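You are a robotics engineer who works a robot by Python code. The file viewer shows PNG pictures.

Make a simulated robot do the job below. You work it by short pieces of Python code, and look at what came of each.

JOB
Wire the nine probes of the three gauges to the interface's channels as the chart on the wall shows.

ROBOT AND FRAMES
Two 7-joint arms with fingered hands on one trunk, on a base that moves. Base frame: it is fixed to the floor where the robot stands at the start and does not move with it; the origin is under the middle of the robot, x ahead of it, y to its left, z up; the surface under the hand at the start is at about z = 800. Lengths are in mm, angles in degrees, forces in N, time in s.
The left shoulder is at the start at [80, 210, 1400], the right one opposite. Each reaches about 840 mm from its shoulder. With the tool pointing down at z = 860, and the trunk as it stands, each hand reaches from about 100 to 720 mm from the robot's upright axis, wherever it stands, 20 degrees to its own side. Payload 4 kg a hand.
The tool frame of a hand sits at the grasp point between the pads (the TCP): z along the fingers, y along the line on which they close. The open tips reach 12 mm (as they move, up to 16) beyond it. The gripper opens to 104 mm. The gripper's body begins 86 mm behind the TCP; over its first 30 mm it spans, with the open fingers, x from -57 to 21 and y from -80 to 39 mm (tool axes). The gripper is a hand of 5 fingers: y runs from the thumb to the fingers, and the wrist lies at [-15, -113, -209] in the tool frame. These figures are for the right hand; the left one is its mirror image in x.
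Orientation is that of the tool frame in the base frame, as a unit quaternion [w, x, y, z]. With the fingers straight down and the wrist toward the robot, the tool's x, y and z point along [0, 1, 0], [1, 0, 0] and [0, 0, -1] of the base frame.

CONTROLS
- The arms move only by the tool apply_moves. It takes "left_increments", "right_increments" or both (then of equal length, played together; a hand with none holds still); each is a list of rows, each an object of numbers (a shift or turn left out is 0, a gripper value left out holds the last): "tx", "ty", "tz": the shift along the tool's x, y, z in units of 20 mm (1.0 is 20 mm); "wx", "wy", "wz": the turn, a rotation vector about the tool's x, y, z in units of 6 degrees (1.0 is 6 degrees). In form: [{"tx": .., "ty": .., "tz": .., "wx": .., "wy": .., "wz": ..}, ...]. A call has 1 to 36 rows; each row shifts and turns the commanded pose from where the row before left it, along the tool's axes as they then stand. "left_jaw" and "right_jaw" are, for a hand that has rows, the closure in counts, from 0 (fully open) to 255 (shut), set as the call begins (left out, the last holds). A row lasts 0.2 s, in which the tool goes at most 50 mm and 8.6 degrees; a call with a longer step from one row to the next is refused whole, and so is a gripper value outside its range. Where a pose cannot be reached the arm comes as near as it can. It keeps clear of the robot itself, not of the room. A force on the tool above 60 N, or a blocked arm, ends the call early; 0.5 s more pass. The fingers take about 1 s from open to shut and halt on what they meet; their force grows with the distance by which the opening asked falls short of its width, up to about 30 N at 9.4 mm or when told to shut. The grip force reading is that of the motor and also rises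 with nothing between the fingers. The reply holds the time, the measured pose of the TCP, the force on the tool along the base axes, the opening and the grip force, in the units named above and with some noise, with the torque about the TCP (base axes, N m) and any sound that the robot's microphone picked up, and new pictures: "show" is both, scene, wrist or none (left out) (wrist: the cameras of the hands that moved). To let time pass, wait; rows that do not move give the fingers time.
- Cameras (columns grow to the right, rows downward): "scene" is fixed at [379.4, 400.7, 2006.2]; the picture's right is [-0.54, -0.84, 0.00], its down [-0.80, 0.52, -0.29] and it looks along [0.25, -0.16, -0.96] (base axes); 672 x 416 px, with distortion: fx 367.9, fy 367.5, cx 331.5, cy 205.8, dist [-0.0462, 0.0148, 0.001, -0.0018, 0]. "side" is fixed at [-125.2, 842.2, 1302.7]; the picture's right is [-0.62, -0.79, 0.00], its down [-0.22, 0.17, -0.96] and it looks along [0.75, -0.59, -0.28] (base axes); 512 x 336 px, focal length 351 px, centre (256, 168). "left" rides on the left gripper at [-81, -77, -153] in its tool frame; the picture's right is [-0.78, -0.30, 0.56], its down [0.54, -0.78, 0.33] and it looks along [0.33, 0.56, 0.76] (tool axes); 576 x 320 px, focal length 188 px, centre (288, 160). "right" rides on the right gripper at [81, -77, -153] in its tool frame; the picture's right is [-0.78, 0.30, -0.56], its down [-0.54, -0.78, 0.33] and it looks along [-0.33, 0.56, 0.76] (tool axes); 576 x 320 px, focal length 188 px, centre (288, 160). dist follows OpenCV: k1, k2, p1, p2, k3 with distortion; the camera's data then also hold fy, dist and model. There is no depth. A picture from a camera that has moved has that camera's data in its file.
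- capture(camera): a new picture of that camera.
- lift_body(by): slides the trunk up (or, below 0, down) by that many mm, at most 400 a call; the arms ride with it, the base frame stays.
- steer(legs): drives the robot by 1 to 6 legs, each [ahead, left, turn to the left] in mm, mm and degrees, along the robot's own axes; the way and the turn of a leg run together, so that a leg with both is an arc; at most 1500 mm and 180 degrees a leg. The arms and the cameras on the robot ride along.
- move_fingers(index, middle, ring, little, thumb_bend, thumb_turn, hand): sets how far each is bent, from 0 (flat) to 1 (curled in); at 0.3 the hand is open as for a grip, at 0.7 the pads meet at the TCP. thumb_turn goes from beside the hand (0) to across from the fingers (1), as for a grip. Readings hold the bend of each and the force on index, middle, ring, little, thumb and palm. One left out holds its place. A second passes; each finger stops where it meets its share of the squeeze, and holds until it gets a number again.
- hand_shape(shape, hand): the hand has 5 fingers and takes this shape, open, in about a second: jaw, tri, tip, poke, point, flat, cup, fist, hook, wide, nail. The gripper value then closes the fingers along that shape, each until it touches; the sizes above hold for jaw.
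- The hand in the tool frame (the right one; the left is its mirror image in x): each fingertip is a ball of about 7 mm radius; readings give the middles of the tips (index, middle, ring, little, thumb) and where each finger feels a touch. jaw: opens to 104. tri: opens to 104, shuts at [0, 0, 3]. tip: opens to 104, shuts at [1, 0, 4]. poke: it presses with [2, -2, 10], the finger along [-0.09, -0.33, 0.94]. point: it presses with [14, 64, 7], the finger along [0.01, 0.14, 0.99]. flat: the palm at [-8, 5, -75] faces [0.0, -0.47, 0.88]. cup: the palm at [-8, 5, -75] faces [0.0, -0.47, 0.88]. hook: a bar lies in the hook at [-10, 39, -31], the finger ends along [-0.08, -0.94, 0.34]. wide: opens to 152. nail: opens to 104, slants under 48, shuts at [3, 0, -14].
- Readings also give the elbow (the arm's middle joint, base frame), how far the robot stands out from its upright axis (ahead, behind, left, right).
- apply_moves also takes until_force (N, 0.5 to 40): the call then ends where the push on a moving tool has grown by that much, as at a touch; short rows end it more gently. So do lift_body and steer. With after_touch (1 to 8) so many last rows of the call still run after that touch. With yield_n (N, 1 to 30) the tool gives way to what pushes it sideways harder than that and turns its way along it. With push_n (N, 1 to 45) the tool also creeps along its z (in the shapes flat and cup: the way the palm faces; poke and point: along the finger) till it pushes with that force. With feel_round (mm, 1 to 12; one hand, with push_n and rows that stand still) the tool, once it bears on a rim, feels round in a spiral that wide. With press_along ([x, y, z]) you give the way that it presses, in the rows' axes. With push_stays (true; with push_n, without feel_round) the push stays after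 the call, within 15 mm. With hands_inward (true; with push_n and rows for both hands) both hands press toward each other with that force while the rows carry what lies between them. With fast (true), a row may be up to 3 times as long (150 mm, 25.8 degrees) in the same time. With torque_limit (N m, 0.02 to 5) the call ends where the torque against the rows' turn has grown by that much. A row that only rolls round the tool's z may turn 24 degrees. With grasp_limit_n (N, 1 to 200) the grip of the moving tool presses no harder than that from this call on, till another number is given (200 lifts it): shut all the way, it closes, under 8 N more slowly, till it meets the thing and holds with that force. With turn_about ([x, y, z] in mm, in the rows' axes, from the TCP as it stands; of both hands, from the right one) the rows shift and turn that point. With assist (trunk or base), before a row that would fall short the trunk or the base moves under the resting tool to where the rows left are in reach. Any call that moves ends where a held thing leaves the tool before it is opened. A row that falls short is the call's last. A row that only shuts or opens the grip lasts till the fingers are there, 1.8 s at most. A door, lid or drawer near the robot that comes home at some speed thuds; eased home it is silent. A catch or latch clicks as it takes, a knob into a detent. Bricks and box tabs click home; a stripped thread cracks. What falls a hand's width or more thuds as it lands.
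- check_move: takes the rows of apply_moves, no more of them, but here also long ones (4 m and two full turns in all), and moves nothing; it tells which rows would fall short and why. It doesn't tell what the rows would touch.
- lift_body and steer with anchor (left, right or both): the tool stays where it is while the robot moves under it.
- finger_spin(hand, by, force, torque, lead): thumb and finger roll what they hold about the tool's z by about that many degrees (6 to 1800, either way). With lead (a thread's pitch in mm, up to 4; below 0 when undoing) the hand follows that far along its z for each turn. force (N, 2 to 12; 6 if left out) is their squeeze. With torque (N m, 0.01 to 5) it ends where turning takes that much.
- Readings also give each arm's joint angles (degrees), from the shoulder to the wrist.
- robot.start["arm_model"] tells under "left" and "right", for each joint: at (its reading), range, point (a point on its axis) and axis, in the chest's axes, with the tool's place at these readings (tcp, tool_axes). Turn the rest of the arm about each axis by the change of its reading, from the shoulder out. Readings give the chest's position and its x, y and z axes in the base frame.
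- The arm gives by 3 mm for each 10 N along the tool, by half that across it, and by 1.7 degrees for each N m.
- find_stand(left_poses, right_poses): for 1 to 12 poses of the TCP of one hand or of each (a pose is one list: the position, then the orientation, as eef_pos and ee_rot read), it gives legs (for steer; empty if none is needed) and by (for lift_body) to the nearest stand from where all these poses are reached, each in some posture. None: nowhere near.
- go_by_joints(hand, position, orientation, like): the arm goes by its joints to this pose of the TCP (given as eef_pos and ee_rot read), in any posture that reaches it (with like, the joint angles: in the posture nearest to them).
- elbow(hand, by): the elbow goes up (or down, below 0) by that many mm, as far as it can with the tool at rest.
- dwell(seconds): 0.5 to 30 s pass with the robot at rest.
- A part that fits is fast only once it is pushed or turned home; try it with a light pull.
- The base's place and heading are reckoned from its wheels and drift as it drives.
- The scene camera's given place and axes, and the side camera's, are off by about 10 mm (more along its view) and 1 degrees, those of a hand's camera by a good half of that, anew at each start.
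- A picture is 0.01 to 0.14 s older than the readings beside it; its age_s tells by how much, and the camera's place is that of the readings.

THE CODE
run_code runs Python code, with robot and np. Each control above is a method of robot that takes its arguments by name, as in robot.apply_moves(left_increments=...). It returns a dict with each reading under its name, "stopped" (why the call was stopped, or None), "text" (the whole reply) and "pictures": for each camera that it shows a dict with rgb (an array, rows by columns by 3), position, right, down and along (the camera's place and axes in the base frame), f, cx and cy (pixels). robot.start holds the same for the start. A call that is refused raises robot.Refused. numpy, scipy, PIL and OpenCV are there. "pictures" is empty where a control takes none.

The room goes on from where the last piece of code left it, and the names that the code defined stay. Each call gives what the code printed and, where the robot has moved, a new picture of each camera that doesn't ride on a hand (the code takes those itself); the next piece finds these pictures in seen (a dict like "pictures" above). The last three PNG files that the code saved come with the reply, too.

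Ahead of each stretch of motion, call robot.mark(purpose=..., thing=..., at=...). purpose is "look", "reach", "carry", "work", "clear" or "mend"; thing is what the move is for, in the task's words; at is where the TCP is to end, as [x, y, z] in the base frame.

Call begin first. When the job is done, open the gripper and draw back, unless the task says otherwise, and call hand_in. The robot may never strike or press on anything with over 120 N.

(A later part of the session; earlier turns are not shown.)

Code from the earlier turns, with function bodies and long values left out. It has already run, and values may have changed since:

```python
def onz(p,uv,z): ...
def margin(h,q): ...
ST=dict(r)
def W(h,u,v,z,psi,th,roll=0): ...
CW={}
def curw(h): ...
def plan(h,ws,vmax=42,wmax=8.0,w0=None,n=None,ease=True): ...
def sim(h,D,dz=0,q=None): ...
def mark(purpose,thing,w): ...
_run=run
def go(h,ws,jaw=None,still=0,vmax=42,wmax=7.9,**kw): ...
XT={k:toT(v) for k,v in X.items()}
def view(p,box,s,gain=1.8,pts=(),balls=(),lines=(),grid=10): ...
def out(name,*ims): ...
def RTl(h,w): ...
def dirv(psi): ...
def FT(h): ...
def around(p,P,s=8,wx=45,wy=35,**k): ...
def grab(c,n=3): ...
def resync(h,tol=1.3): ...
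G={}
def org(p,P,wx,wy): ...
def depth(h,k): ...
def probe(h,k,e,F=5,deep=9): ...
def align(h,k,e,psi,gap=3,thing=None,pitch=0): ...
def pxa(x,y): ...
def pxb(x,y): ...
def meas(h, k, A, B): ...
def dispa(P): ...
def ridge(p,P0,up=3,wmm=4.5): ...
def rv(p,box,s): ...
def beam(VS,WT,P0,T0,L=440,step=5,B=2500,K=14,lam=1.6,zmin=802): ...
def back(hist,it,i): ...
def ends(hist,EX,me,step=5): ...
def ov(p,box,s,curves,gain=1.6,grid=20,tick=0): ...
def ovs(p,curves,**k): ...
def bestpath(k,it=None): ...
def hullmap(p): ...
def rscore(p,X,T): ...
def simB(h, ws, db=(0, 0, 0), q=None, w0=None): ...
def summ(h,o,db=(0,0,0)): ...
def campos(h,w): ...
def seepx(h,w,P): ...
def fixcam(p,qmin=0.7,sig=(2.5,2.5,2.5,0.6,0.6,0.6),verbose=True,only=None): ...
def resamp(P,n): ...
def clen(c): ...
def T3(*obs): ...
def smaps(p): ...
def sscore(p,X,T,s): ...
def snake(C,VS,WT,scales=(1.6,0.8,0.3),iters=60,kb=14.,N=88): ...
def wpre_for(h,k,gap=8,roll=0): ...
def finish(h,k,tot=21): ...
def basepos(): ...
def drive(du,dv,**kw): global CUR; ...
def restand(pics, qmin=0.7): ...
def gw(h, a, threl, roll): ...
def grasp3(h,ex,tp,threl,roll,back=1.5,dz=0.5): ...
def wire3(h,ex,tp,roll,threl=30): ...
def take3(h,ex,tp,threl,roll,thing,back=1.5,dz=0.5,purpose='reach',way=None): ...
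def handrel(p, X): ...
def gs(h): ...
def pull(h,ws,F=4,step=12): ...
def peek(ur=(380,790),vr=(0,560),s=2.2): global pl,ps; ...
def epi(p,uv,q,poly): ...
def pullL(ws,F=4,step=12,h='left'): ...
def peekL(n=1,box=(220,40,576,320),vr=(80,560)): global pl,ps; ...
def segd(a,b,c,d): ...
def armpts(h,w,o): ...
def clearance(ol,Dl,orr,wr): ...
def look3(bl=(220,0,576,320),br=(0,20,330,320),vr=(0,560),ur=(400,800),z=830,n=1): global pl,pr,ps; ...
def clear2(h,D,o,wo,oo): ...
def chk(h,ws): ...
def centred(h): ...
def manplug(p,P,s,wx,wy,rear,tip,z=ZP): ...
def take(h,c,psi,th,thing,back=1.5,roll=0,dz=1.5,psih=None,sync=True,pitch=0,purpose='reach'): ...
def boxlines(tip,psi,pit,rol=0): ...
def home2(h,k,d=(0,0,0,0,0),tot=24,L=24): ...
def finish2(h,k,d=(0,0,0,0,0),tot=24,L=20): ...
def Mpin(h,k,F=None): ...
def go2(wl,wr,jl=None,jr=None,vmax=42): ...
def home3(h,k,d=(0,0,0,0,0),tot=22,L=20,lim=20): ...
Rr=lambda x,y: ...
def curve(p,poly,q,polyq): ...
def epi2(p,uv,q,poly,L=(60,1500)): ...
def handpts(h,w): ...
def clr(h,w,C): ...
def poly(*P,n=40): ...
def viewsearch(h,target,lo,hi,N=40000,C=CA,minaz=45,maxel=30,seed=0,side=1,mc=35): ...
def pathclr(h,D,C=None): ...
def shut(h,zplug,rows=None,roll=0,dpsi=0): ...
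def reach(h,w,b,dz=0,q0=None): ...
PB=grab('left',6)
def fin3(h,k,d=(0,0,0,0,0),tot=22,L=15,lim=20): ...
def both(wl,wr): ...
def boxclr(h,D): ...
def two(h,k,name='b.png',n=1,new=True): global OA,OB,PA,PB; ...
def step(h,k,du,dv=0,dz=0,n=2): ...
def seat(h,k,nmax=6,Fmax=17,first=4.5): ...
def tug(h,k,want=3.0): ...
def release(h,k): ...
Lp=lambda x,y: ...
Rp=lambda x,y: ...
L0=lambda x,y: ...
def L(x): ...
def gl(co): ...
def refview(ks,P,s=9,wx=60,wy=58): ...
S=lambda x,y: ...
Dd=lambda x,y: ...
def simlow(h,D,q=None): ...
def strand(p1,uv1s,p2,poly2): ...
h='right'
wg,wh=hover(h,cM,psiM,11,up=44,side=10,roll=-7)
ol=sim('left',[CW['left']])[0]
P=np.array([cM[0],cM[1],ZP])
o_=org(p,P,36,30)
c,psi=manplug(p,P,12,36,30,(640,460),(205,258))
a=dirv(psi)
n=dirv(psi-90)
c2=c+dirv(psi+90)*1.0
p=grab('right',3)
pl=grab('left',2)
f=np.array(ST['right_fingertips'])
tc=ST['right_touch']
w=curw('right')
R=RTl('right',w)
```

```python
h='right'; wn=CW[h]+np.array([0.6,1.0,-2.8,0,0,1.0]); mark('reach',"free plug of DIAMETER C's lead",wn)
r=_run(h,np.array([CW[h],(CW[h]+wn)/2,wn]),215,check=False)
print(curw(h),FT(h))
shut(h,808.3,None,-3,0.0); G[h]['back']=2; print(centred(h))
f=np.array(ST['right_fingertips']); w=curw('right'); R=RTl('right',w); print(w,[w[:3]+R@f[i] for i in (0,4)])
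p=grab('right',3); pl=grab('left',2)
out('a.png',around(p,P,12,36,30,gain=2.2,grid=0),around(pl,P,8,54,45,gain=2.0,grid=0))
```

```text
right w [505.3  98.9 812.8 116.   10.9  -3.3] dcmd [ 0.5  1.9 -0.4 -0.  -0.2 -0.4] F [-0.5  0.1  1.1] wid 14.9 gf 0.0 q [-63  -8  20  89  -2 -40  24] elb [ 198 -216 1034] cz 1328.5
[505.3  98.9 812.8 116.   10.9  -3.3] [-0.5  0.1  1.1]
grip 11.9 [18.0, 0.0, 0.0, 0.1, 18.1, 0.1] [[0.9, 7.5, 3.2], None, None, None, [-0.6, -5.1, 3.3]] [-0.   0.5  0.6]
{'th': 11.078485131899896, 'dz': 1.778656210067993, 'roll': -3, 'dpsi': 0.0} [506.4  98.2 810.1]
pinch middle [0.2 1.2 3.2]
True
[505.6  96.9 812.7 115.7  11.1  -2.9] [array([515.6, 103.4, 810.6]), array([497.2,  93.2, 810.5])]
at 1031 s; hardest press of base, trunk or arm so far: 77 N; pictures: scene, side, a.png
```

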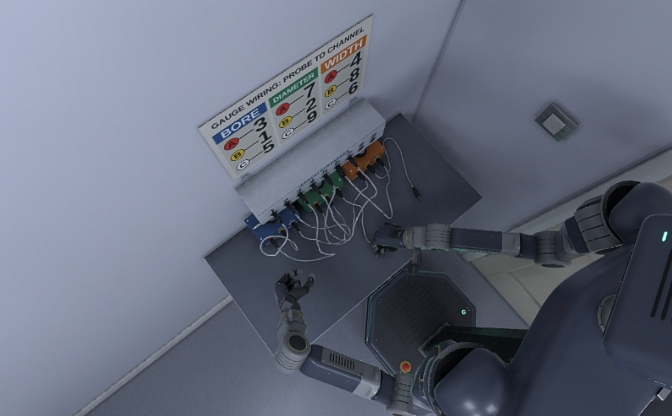

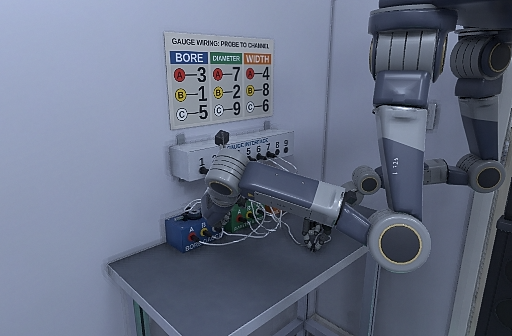

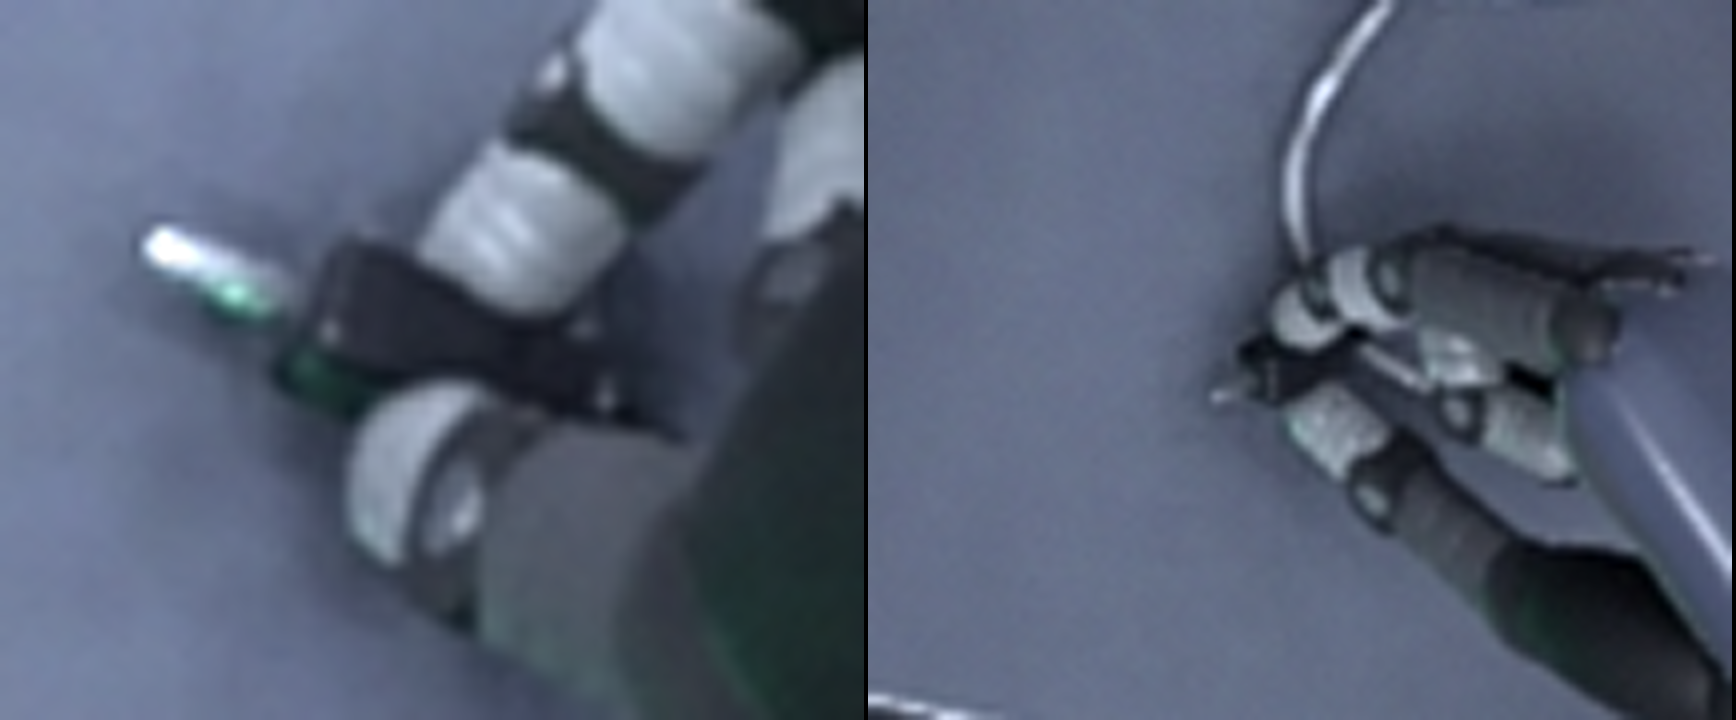

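```python
resync(h,1.8); w0=CW[h].copy(); k='I9'
wp=wpre_for(h,k,12,14); print(wp)
ws=[w0+[-6,-3,32,-2,0,0],W(h,480,62,895,92,16,0),W(h,500,20,975,58,18,5),W(h,580,-22,1040,24,15,10),W(h,655,-44,1046,6,12,13),wp]
D=plan(h,ws); print(len(D)); print([m[0] for m in pathclr(h,D)]); print(boxclr(h,D))
o=sim(h,D); print(summ(h,o)); print([np.round(x[2]).astype(int).tolist() for x in o[::3]]); o2=simlow(h,D); print(summ(h,o2)); print([np.round(x[2]).astype(int).tolist() for x in o2[::3]])
print(clear2(h,D,o2,CW['left'],ol))
chk(h,ws);
print(seepx('left',CW['left'],XT['I9']),seepx('left',CW['left'],XT['I8']))
out('a.png',around(pl,XT['I8'],12,50,36,gain=1.6,grid=0,pts=[XT['I8'],XT['I9']]))
```

```text
[ 705.8  -49.7 1034.8   -0.    11.1   14. ]
17
[3, 4, 16, 29, 33, 40, 45, 55, 66, 77, 82, 74, 63, 54, 51, 55, 56]
[184, 201, 213, 217, 213, 209, 205, 202, 198, 189, 176, 159, 139, 116, 85, 48, 32]
q[-50, 56, 52, 72, -67, -98, 88] err0 m17/2 elb[371, 32, 1150]
[[196, -216, 1034], [177, -240, 1042], [188, -217, 1035], [233, -162, 1028], [282, -57, 1053], [359, 25, 1134]]
q[-43, 50, 37, 72, -55, -104, 92] err0 m11/5 elb[382, -4, 1125]
[[192, -211, 1034], [170, -234, 1042], [187, -216, 1035], [230, -160, 1028], [268, -33, 1061], [365, 6, 1122]]
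(287, 1, (1, 2), (1, 2))
17 every row is in reach
[534. 174. 313.] [520. 163. 302.]
at 1031 s; hardest press of base, trunk or arm so far: 77 N; pictures: scene, side, a.png
```

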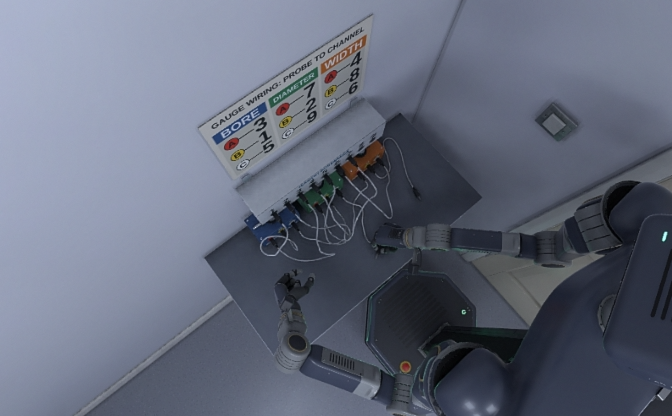

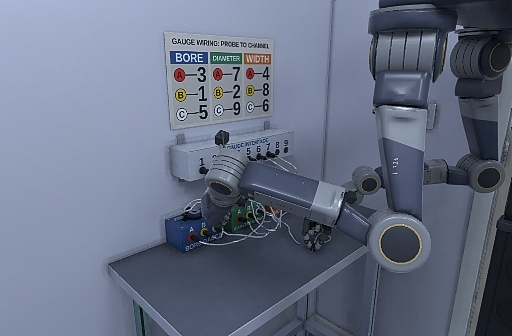

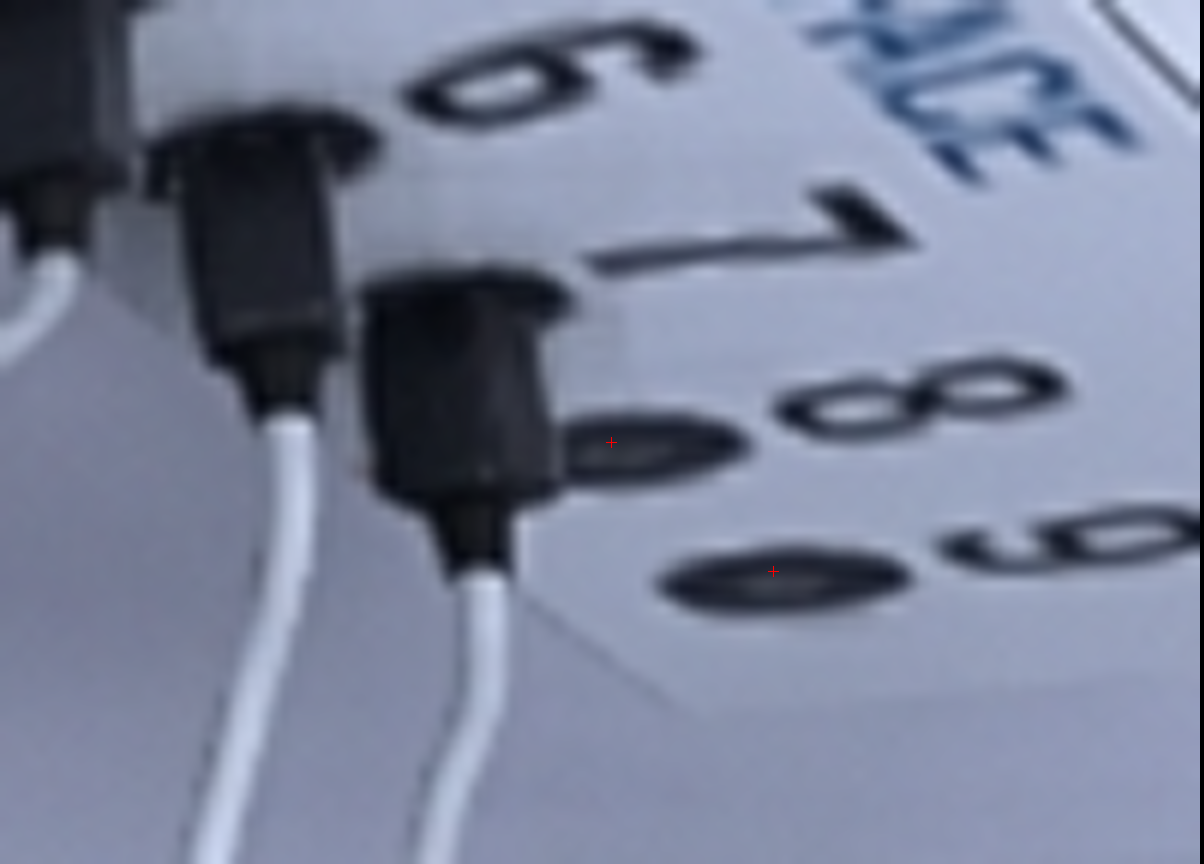

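```python
ws=[w0+[-6,-3,32,-2,0,0],W(h,480,62,895,96,16,0),W(h,505,18,975,66,18,6),W(h,585,-24,1038,32,15,12),W(h,658,-45,1045,9,12,14),wp]
D=plan(h,ws); o2=simlow(h,D); print([round(margin(h,x[0]).min()) for x in o2]); print([m[0] for m in pathclr(h,D)])
mark('carry',"DIAMETER C's lead to channel 9",wp)
go(h,ws,still=2)
print(ST['right_touch'],ST['right_finger forces'])
two(h,k); refview(['I7','I8','I9'],XT['I8']+[-20,0,0],9,60,58)
out('c.png',view(PB,(260,100,576,320),4.5,gain=1.6,grid=50))
```

```text
[53, 46, 41, 36, 32, 29, 27, 25, 17, 11, 7, 6, 8, 11, 11, 11, 11]
[3, 4, 17, 32, 35, 41, 48, 58, 70, 77, 76, 66, 58, 53, 52, 55, 56]
right w [ 703.7  -49.4 1032.7   -0.2   11.2   14.1] dcmd [-2.1  0.3 -2.1 -0.2  0.2  0.1] F [ 0.1  0.4 -0.3] wid 12.0 gf 20.2 q [ -36   46   23   74  -44 -110   97] elb [ 393  -36 1110] cz 1329.3
[[0.6, 7.1, 2.9], None, None, None, [-0.2, -4.9, 2.6]] [17.7, 0.0, 0.0, 0.0, 17.8, 0.0]
model hole A [149. 214.] B [1155.  153.] touch [0.6, 7.1, 2.9] [-0.2, -4.9, 2.6] 17.7
at 1036 s; hardest press of base, trunk or arm so far: 77 N; pictures: scene, side, b.png, a.png, c.png
```

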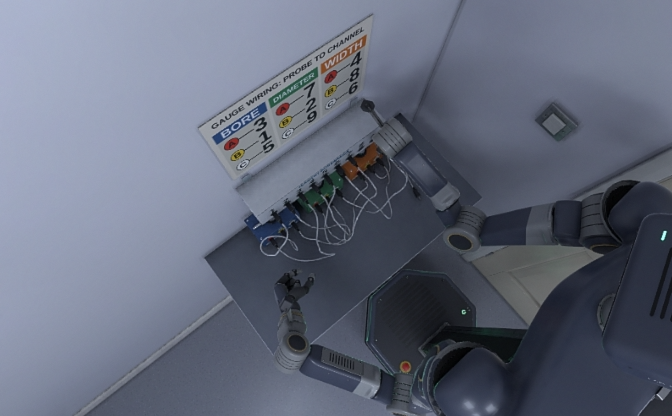

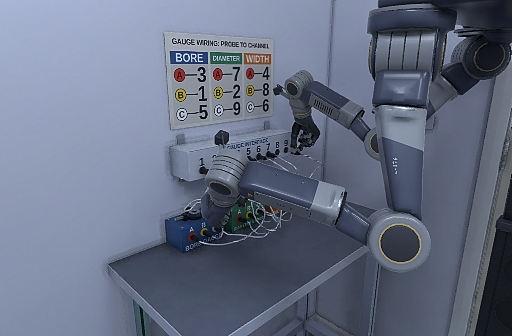

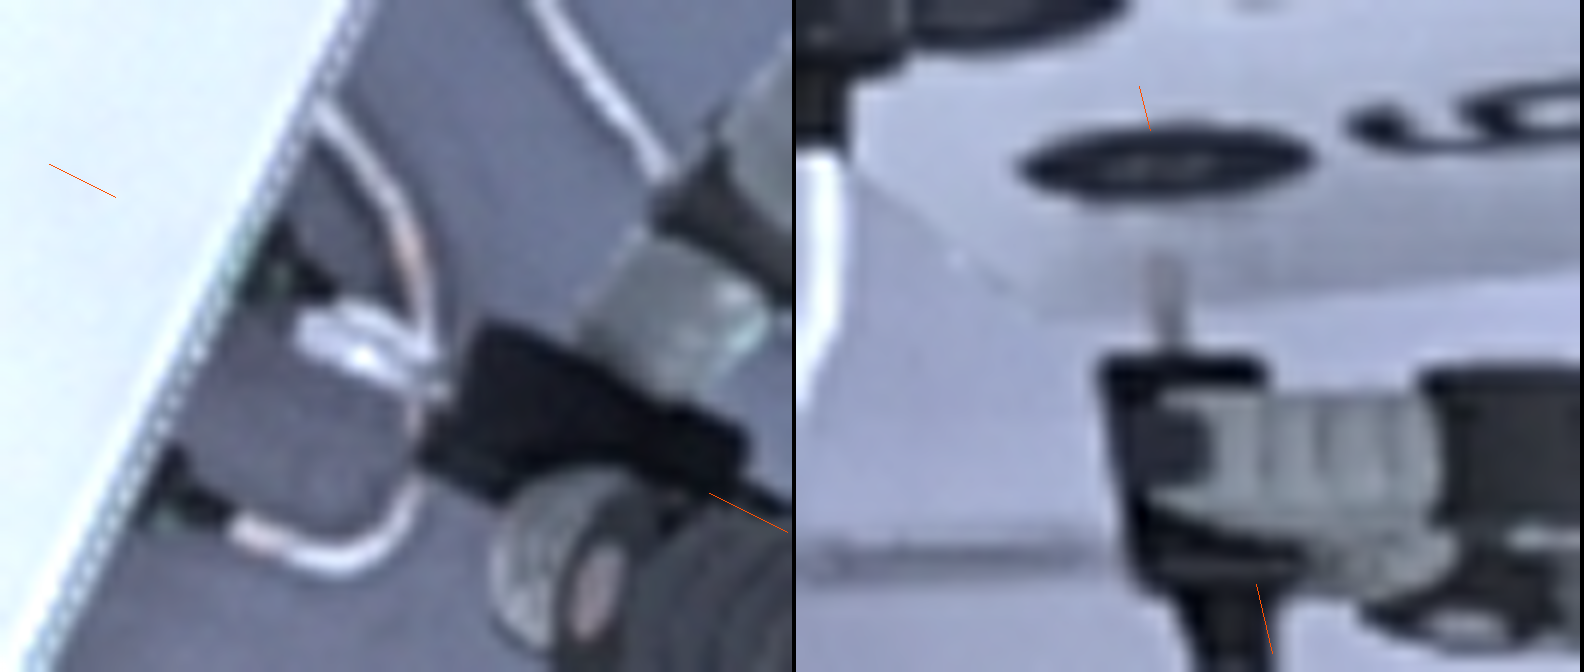

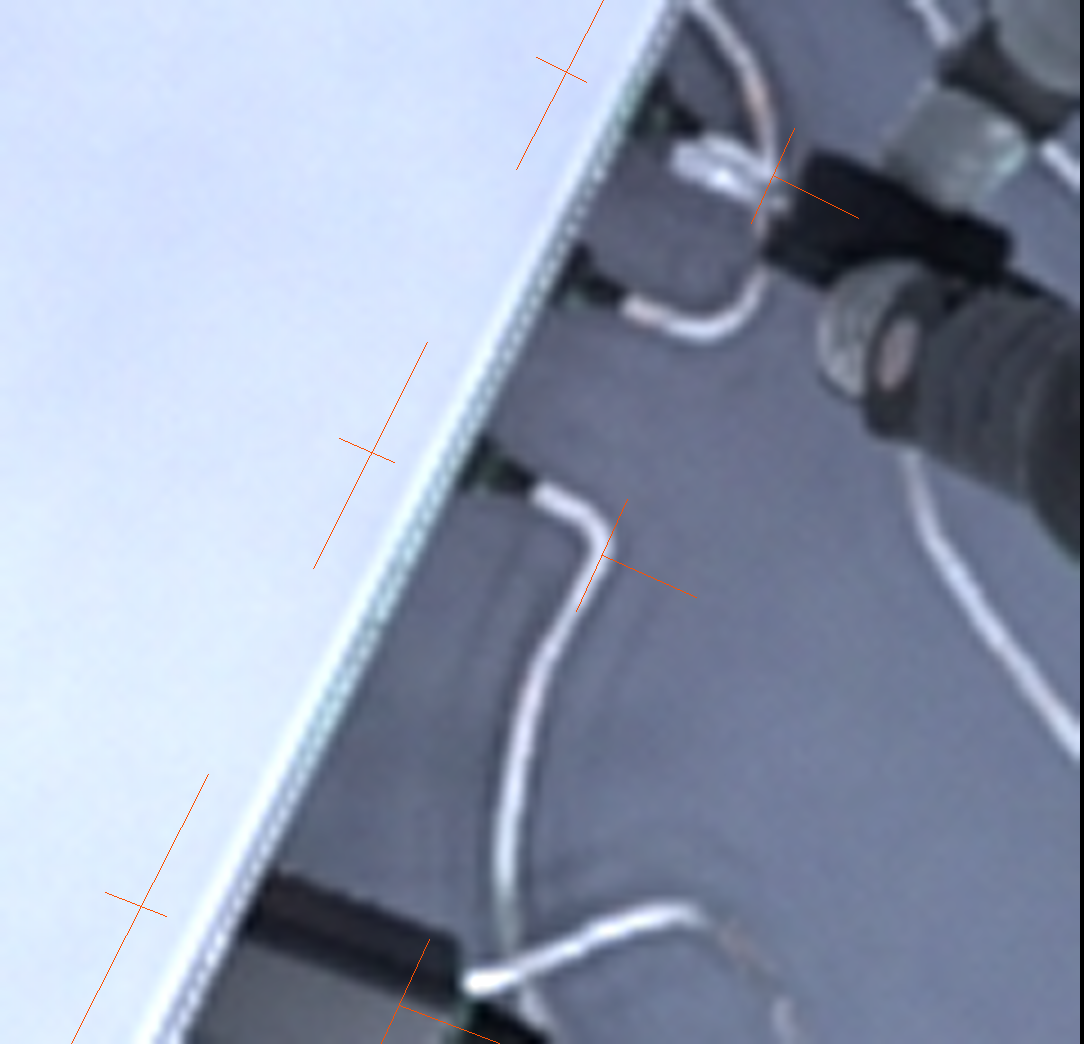

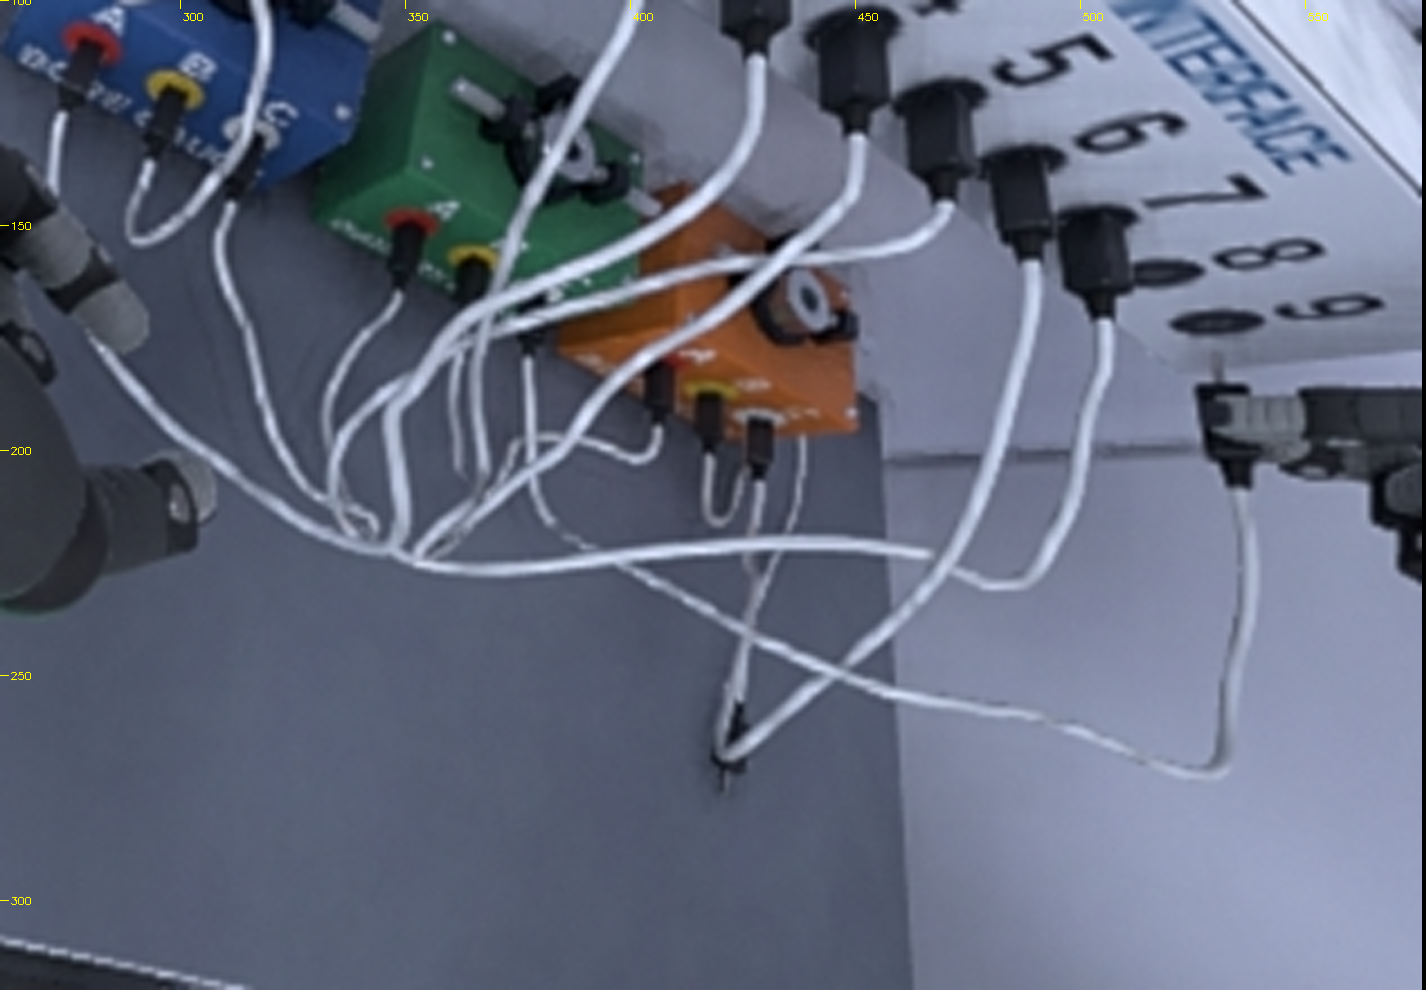

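```python
refview(['I6','I7'],XT['I7']+[-24,5,0],12,36,36)
e,ps_,pit=meas(h,k,[(149+48,214+41),(298,330),(780,520)],[(1164,164),(1162,250),(1232,660)])
pd=grab('side',4); out('c.png',around(pd,XT['I9']+[-15,0,0],22,22,16,gain=1.5,grid=0,pts=[XT['I9'],XT['I8']]))
```

```text
tip [-10.9   1.2  -1.5] res [ 0.6 -0.  -0.3 -0.3] psi 5.7 pitch 3.6
at 1036 s; hardest press of base, trunk or arm so far: 77 N; pictures: a.png, c.png
```

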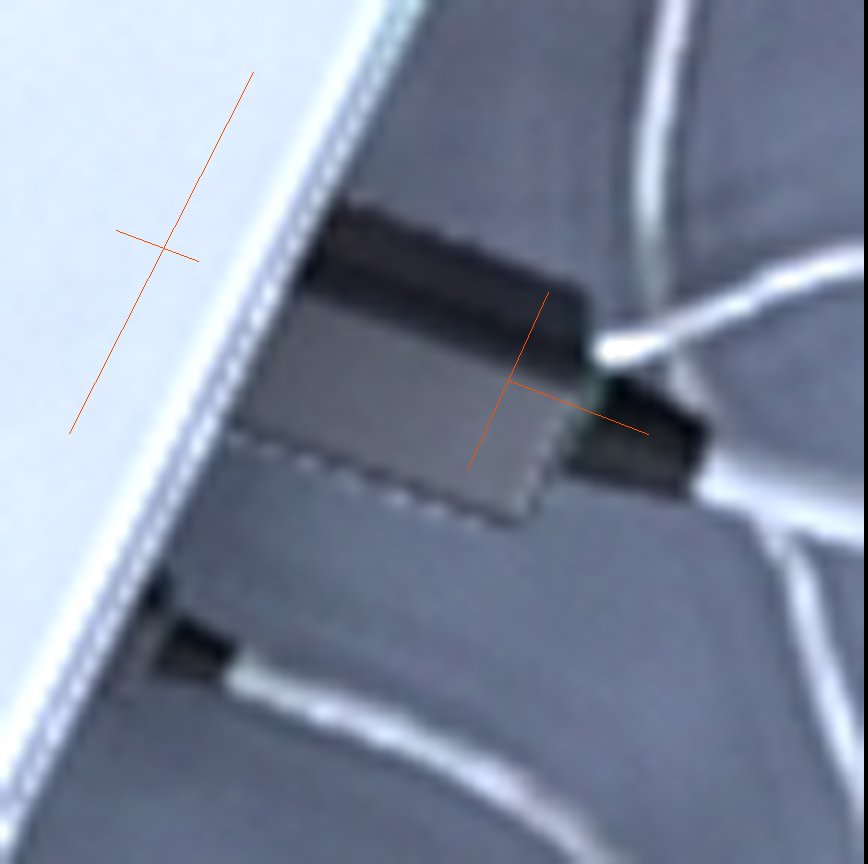

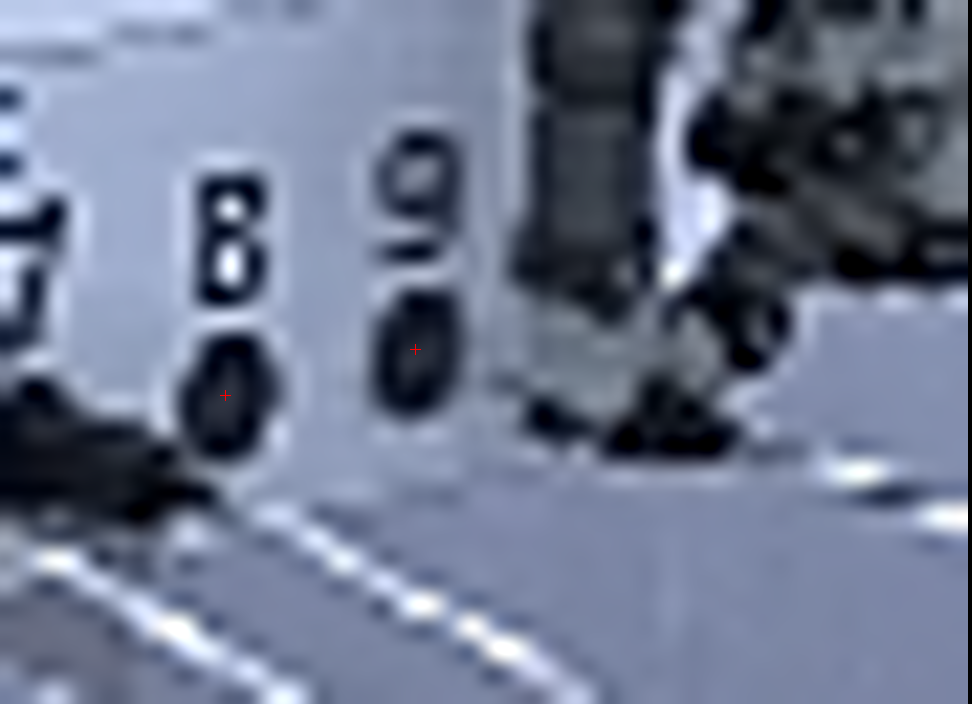

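```python
align(h,k,e,3.6,2.5,"DIAMETER C's plug into channel 9",pitch=1.0)
two(h,k); refview(['I6','I7'],XT['I7']+[-24,5,0],12,36,36)
```

```text
right w [ 713.9  -49.1 1035.5   -3.7   10.1   14.2] dcmd [-0.3 -0.1 -1.3 -0.1  0.   0.2] F [0.3 0.3 0. ] wid 12.0 gf 19.7 q [ -35   49   23   69  -45 -110   99] elb [ 404  -33 1117] cz 1329.3
model hole A [149. 229.] B [1154.  152.] touch [1.0, 8.3, 2.6] [0.2, -5.1, 1.7] 17.9
at 1037 s; hardest press of base, trunk or arm so far: 77 N; pictures: scene, side, b.png, a.png
```

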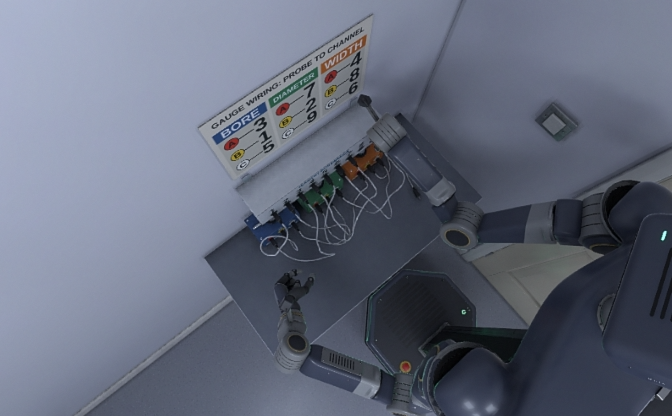

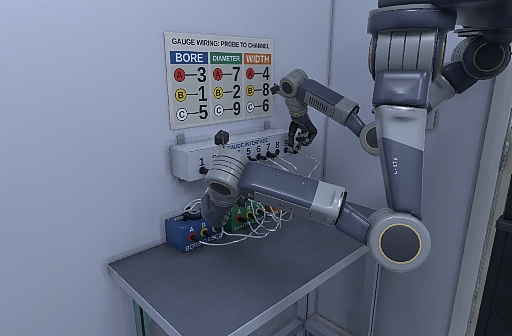

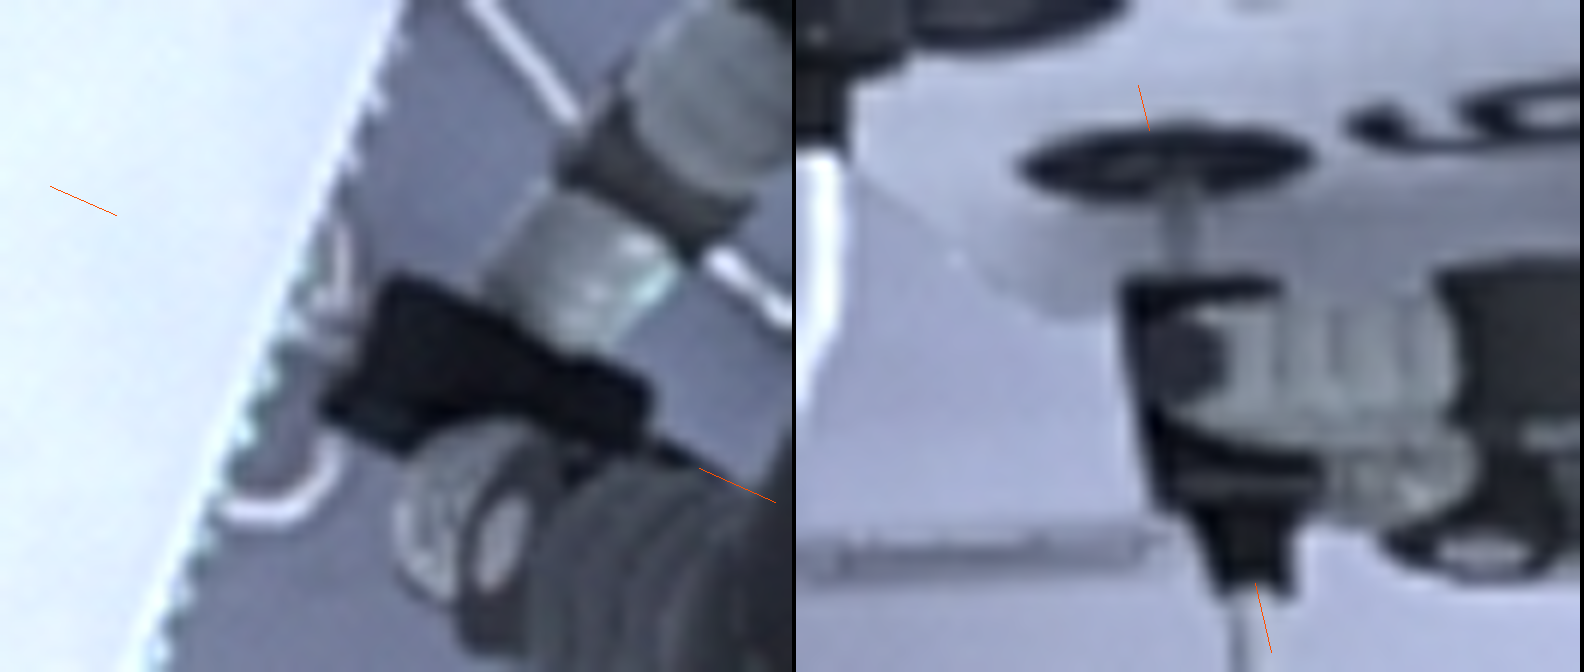

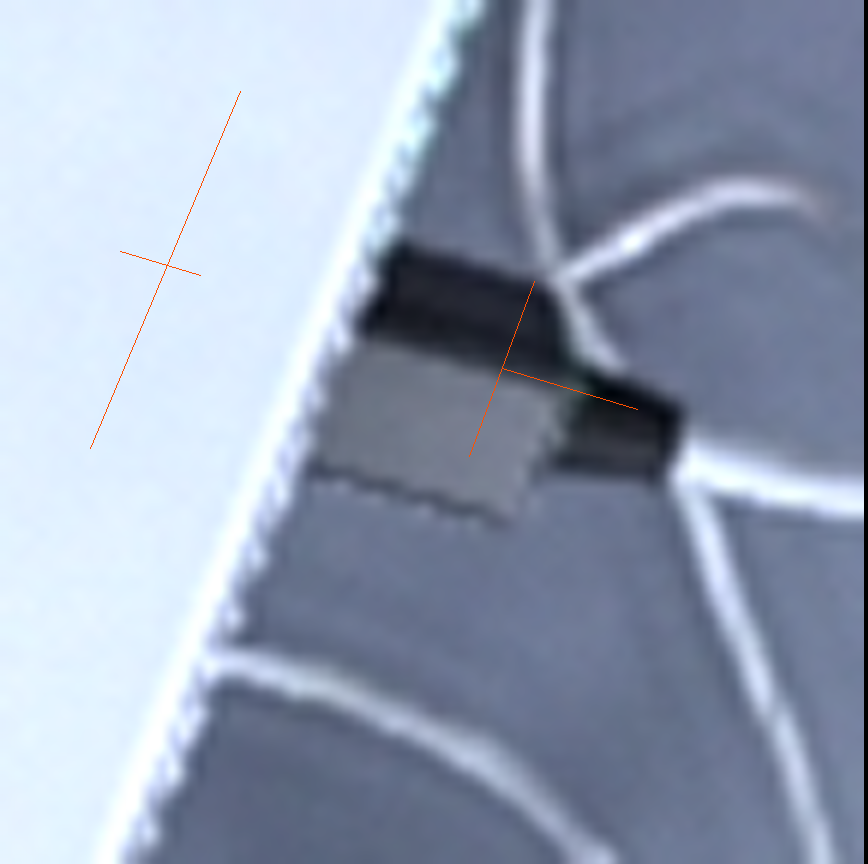

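```python
e,ps_,pit=meas(h,k,[(149+44,229+41),(206,282),(688,474)],[(1164,164),(1176,174),(1252,595)])
dep,r=probe(h,k,np.array([-2.0,np.clip(e[1],-1,1),np.clip(e[2],-1,1)]),5,deep=10)
```

```text
tip [-1.5  0.6  1. ] res [ 0.2 -0.  -0.1 -0.1] psi 2.3 pitch 2.4
right w [ 722.1  -51.  1034.8   -3.8   10.    14.2] dcmd [-3.1 -1.3 -1.1 -0.2 -0.1  0.2] F [-4.1 -1.   0. ] wid 12.0 gf 20.6 q [ -34   51   23   66  -45 -109  100] elb [ 409  -31 1127] cz 1329.3
probe: tip depth 5.1 free 17.6
at 1039 s; hardest press of base, trunk or arm so far: 77 N; pictures: scene, side
```

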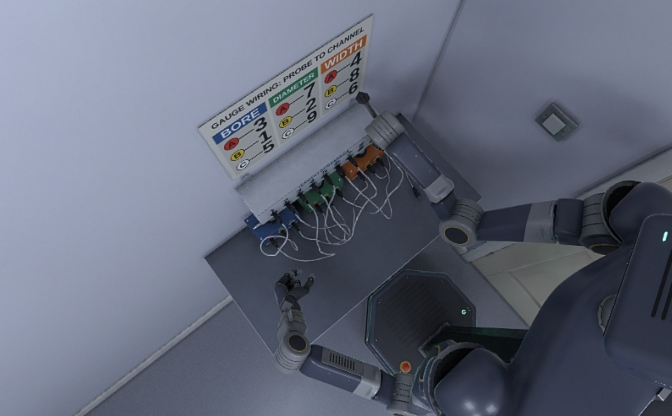

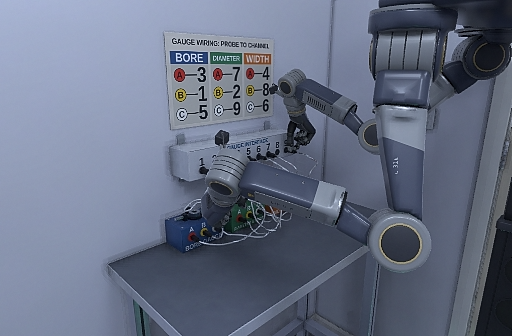

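```python
two(h,k); print(depth(h,k),Mpin(h,k))
```

```text
model hole A [146. 230.] B [1149.  162.] touch [-0.4, 8.1, 3.2] [-0.7, -5.3, 1.9] 17.6
-25.57072607011264 [-11.  22.   9.]
at 1039 s; hardest press of base, trunk or arm so far: 77 N; pictures: b.png
```

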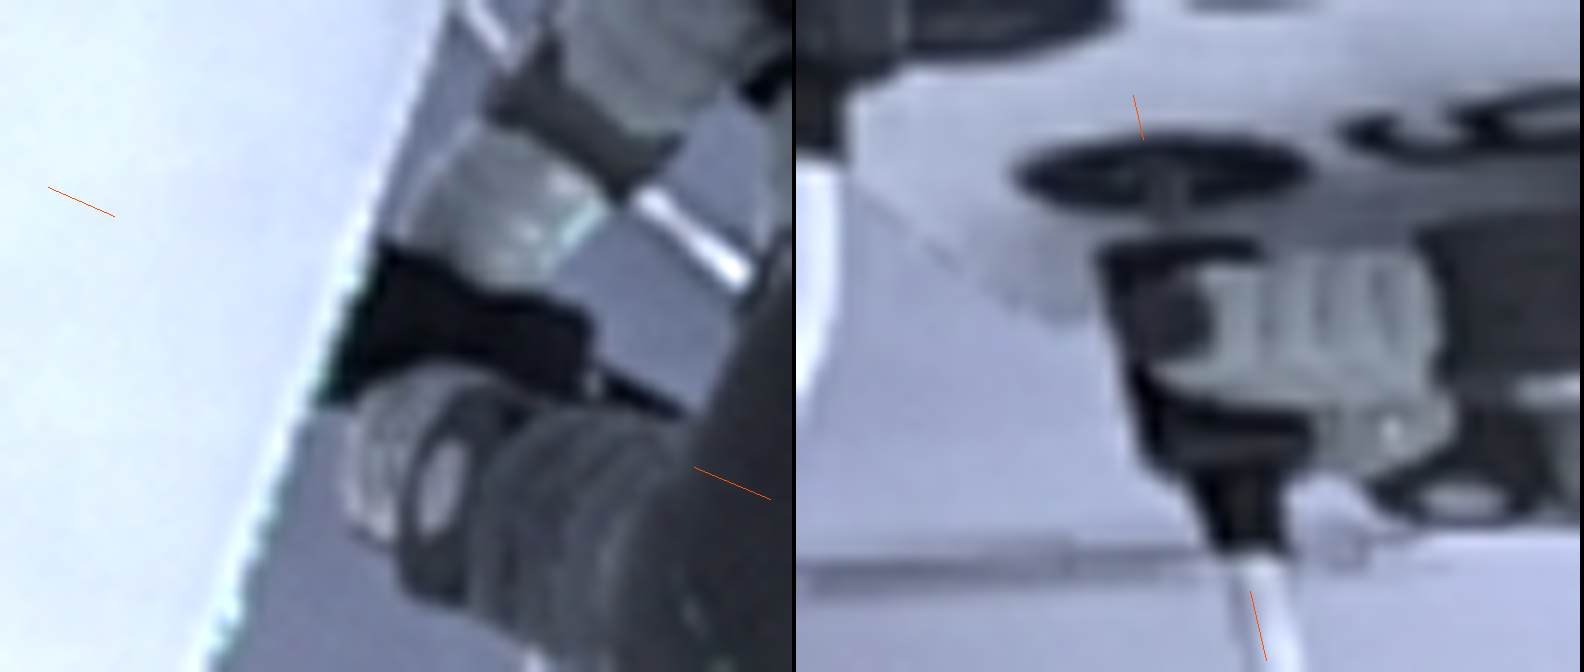

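```python
ok=seat(h,k,first=5.5); print(ok)
```

```text
du,dv,dz 5.5 0.6 1.2
right w [ 725.   -48.9 1035.9   -3.8    9.6   14.1] dcmd [-5.7  0.2 -1.2 -0.2 -0.5  0.1] F [-9.3 -0.6  0.4] wid 12.2 gf 19.8 q [ -33   52   23   64  -46 -109  100] elb [ 414  -32 1130] cz 1328.7
  step -22.6 F [-9.3 -0.6  0.4] M [ -8.  38. -36.] 
   [0.0, 8.5, 3.0] [-2.2, -4.1, 1.3] 17.3
  du,dv,dz 3.0 1.2 1.2
right w [ 727.   -48.5 1037.9   -4.     9.6   14.1] dcmd [-6.6 -0.6 -0.3 -0.4 -0.5  0.1] F [-11.3  -1.5  -1.8] wid 12.3 gf 19.4 q [ -33   52   23   64  -46 -109  100] elb [ 416  -32 1132] cz 1328.7
  step -20.3 F [-11.3  -1.5  -1.8] M [  15. -102.  -22.] 
   [0.8, 9.2, 2.6] [-1.8, -3.8, 1.9] 17.7
  du,dv,dz 3.0 1.0 -1.3
   > heard: snap
right w [ 732.9  -46.7 1035.9   -4.1    9.9   14.1] dcmd [-3.8  0.2 -1.  -0.5 -0.1  0.1] F [-9.2 -0.7  0.3] wid 12.1 gf 19.8 q [ -33   53   23   62  -46 -108  101] elb [ 419  -31 1135] cz 1328.7
  step -14.5 F [-9.2 -0.7  0.3] M [  8.  -8. -11.] snap
True
at 1042 s; hardest press of base, trunk or arm so far: 77 N; pictures: scene, side
```

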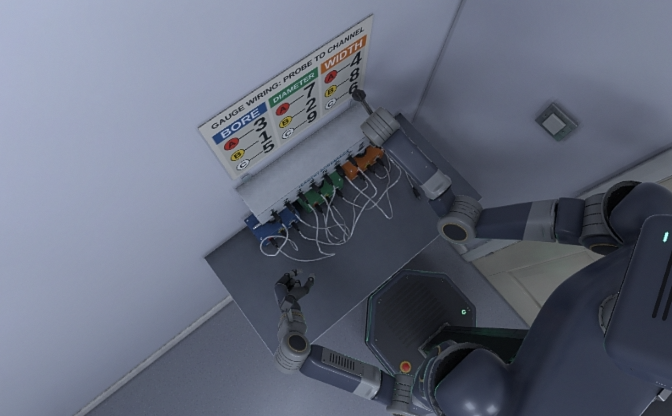

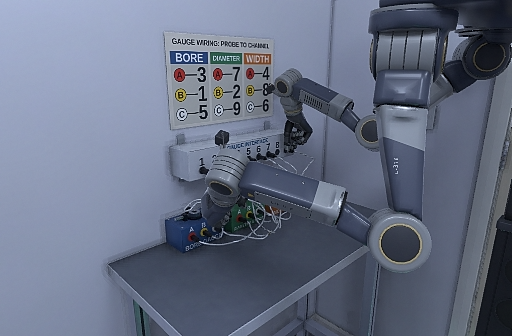

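```python
tug(h,k); release(h,k)
pl=grab('left',3); ps=grab('scene',3); pd=grab('side',4)
out('a.png',view(pd,(240,130,350,250),7,gain=1.7),view(ps,(330,125,440,235),8,gain=2.2))
out('b.png',view(pl,(350,130,576,310),5.5,gain=1.6))
```

```text
right w [ 731.   -48.1 1035.5   -3.5   10.4   14.3] dcmd [ 2.2 -0.1 -0.2  0.1  0.3  0.3] F [ 4.1  0.6 -2. ] wid 11.9 gf 20.2 q [ -34   52   23   65  -45 -108  100] elb [ 413  -33 1131] cz 1329.4
tug 7.9 F [ 4.1  0.6 -2. ] moved -1.9
released 24.8 [ 0.4  0.3 -0.2] None
at 1045 s; hardest press of base, trunk or arm so far: 77 N; pictures: scene, side, a.png, b.png
```

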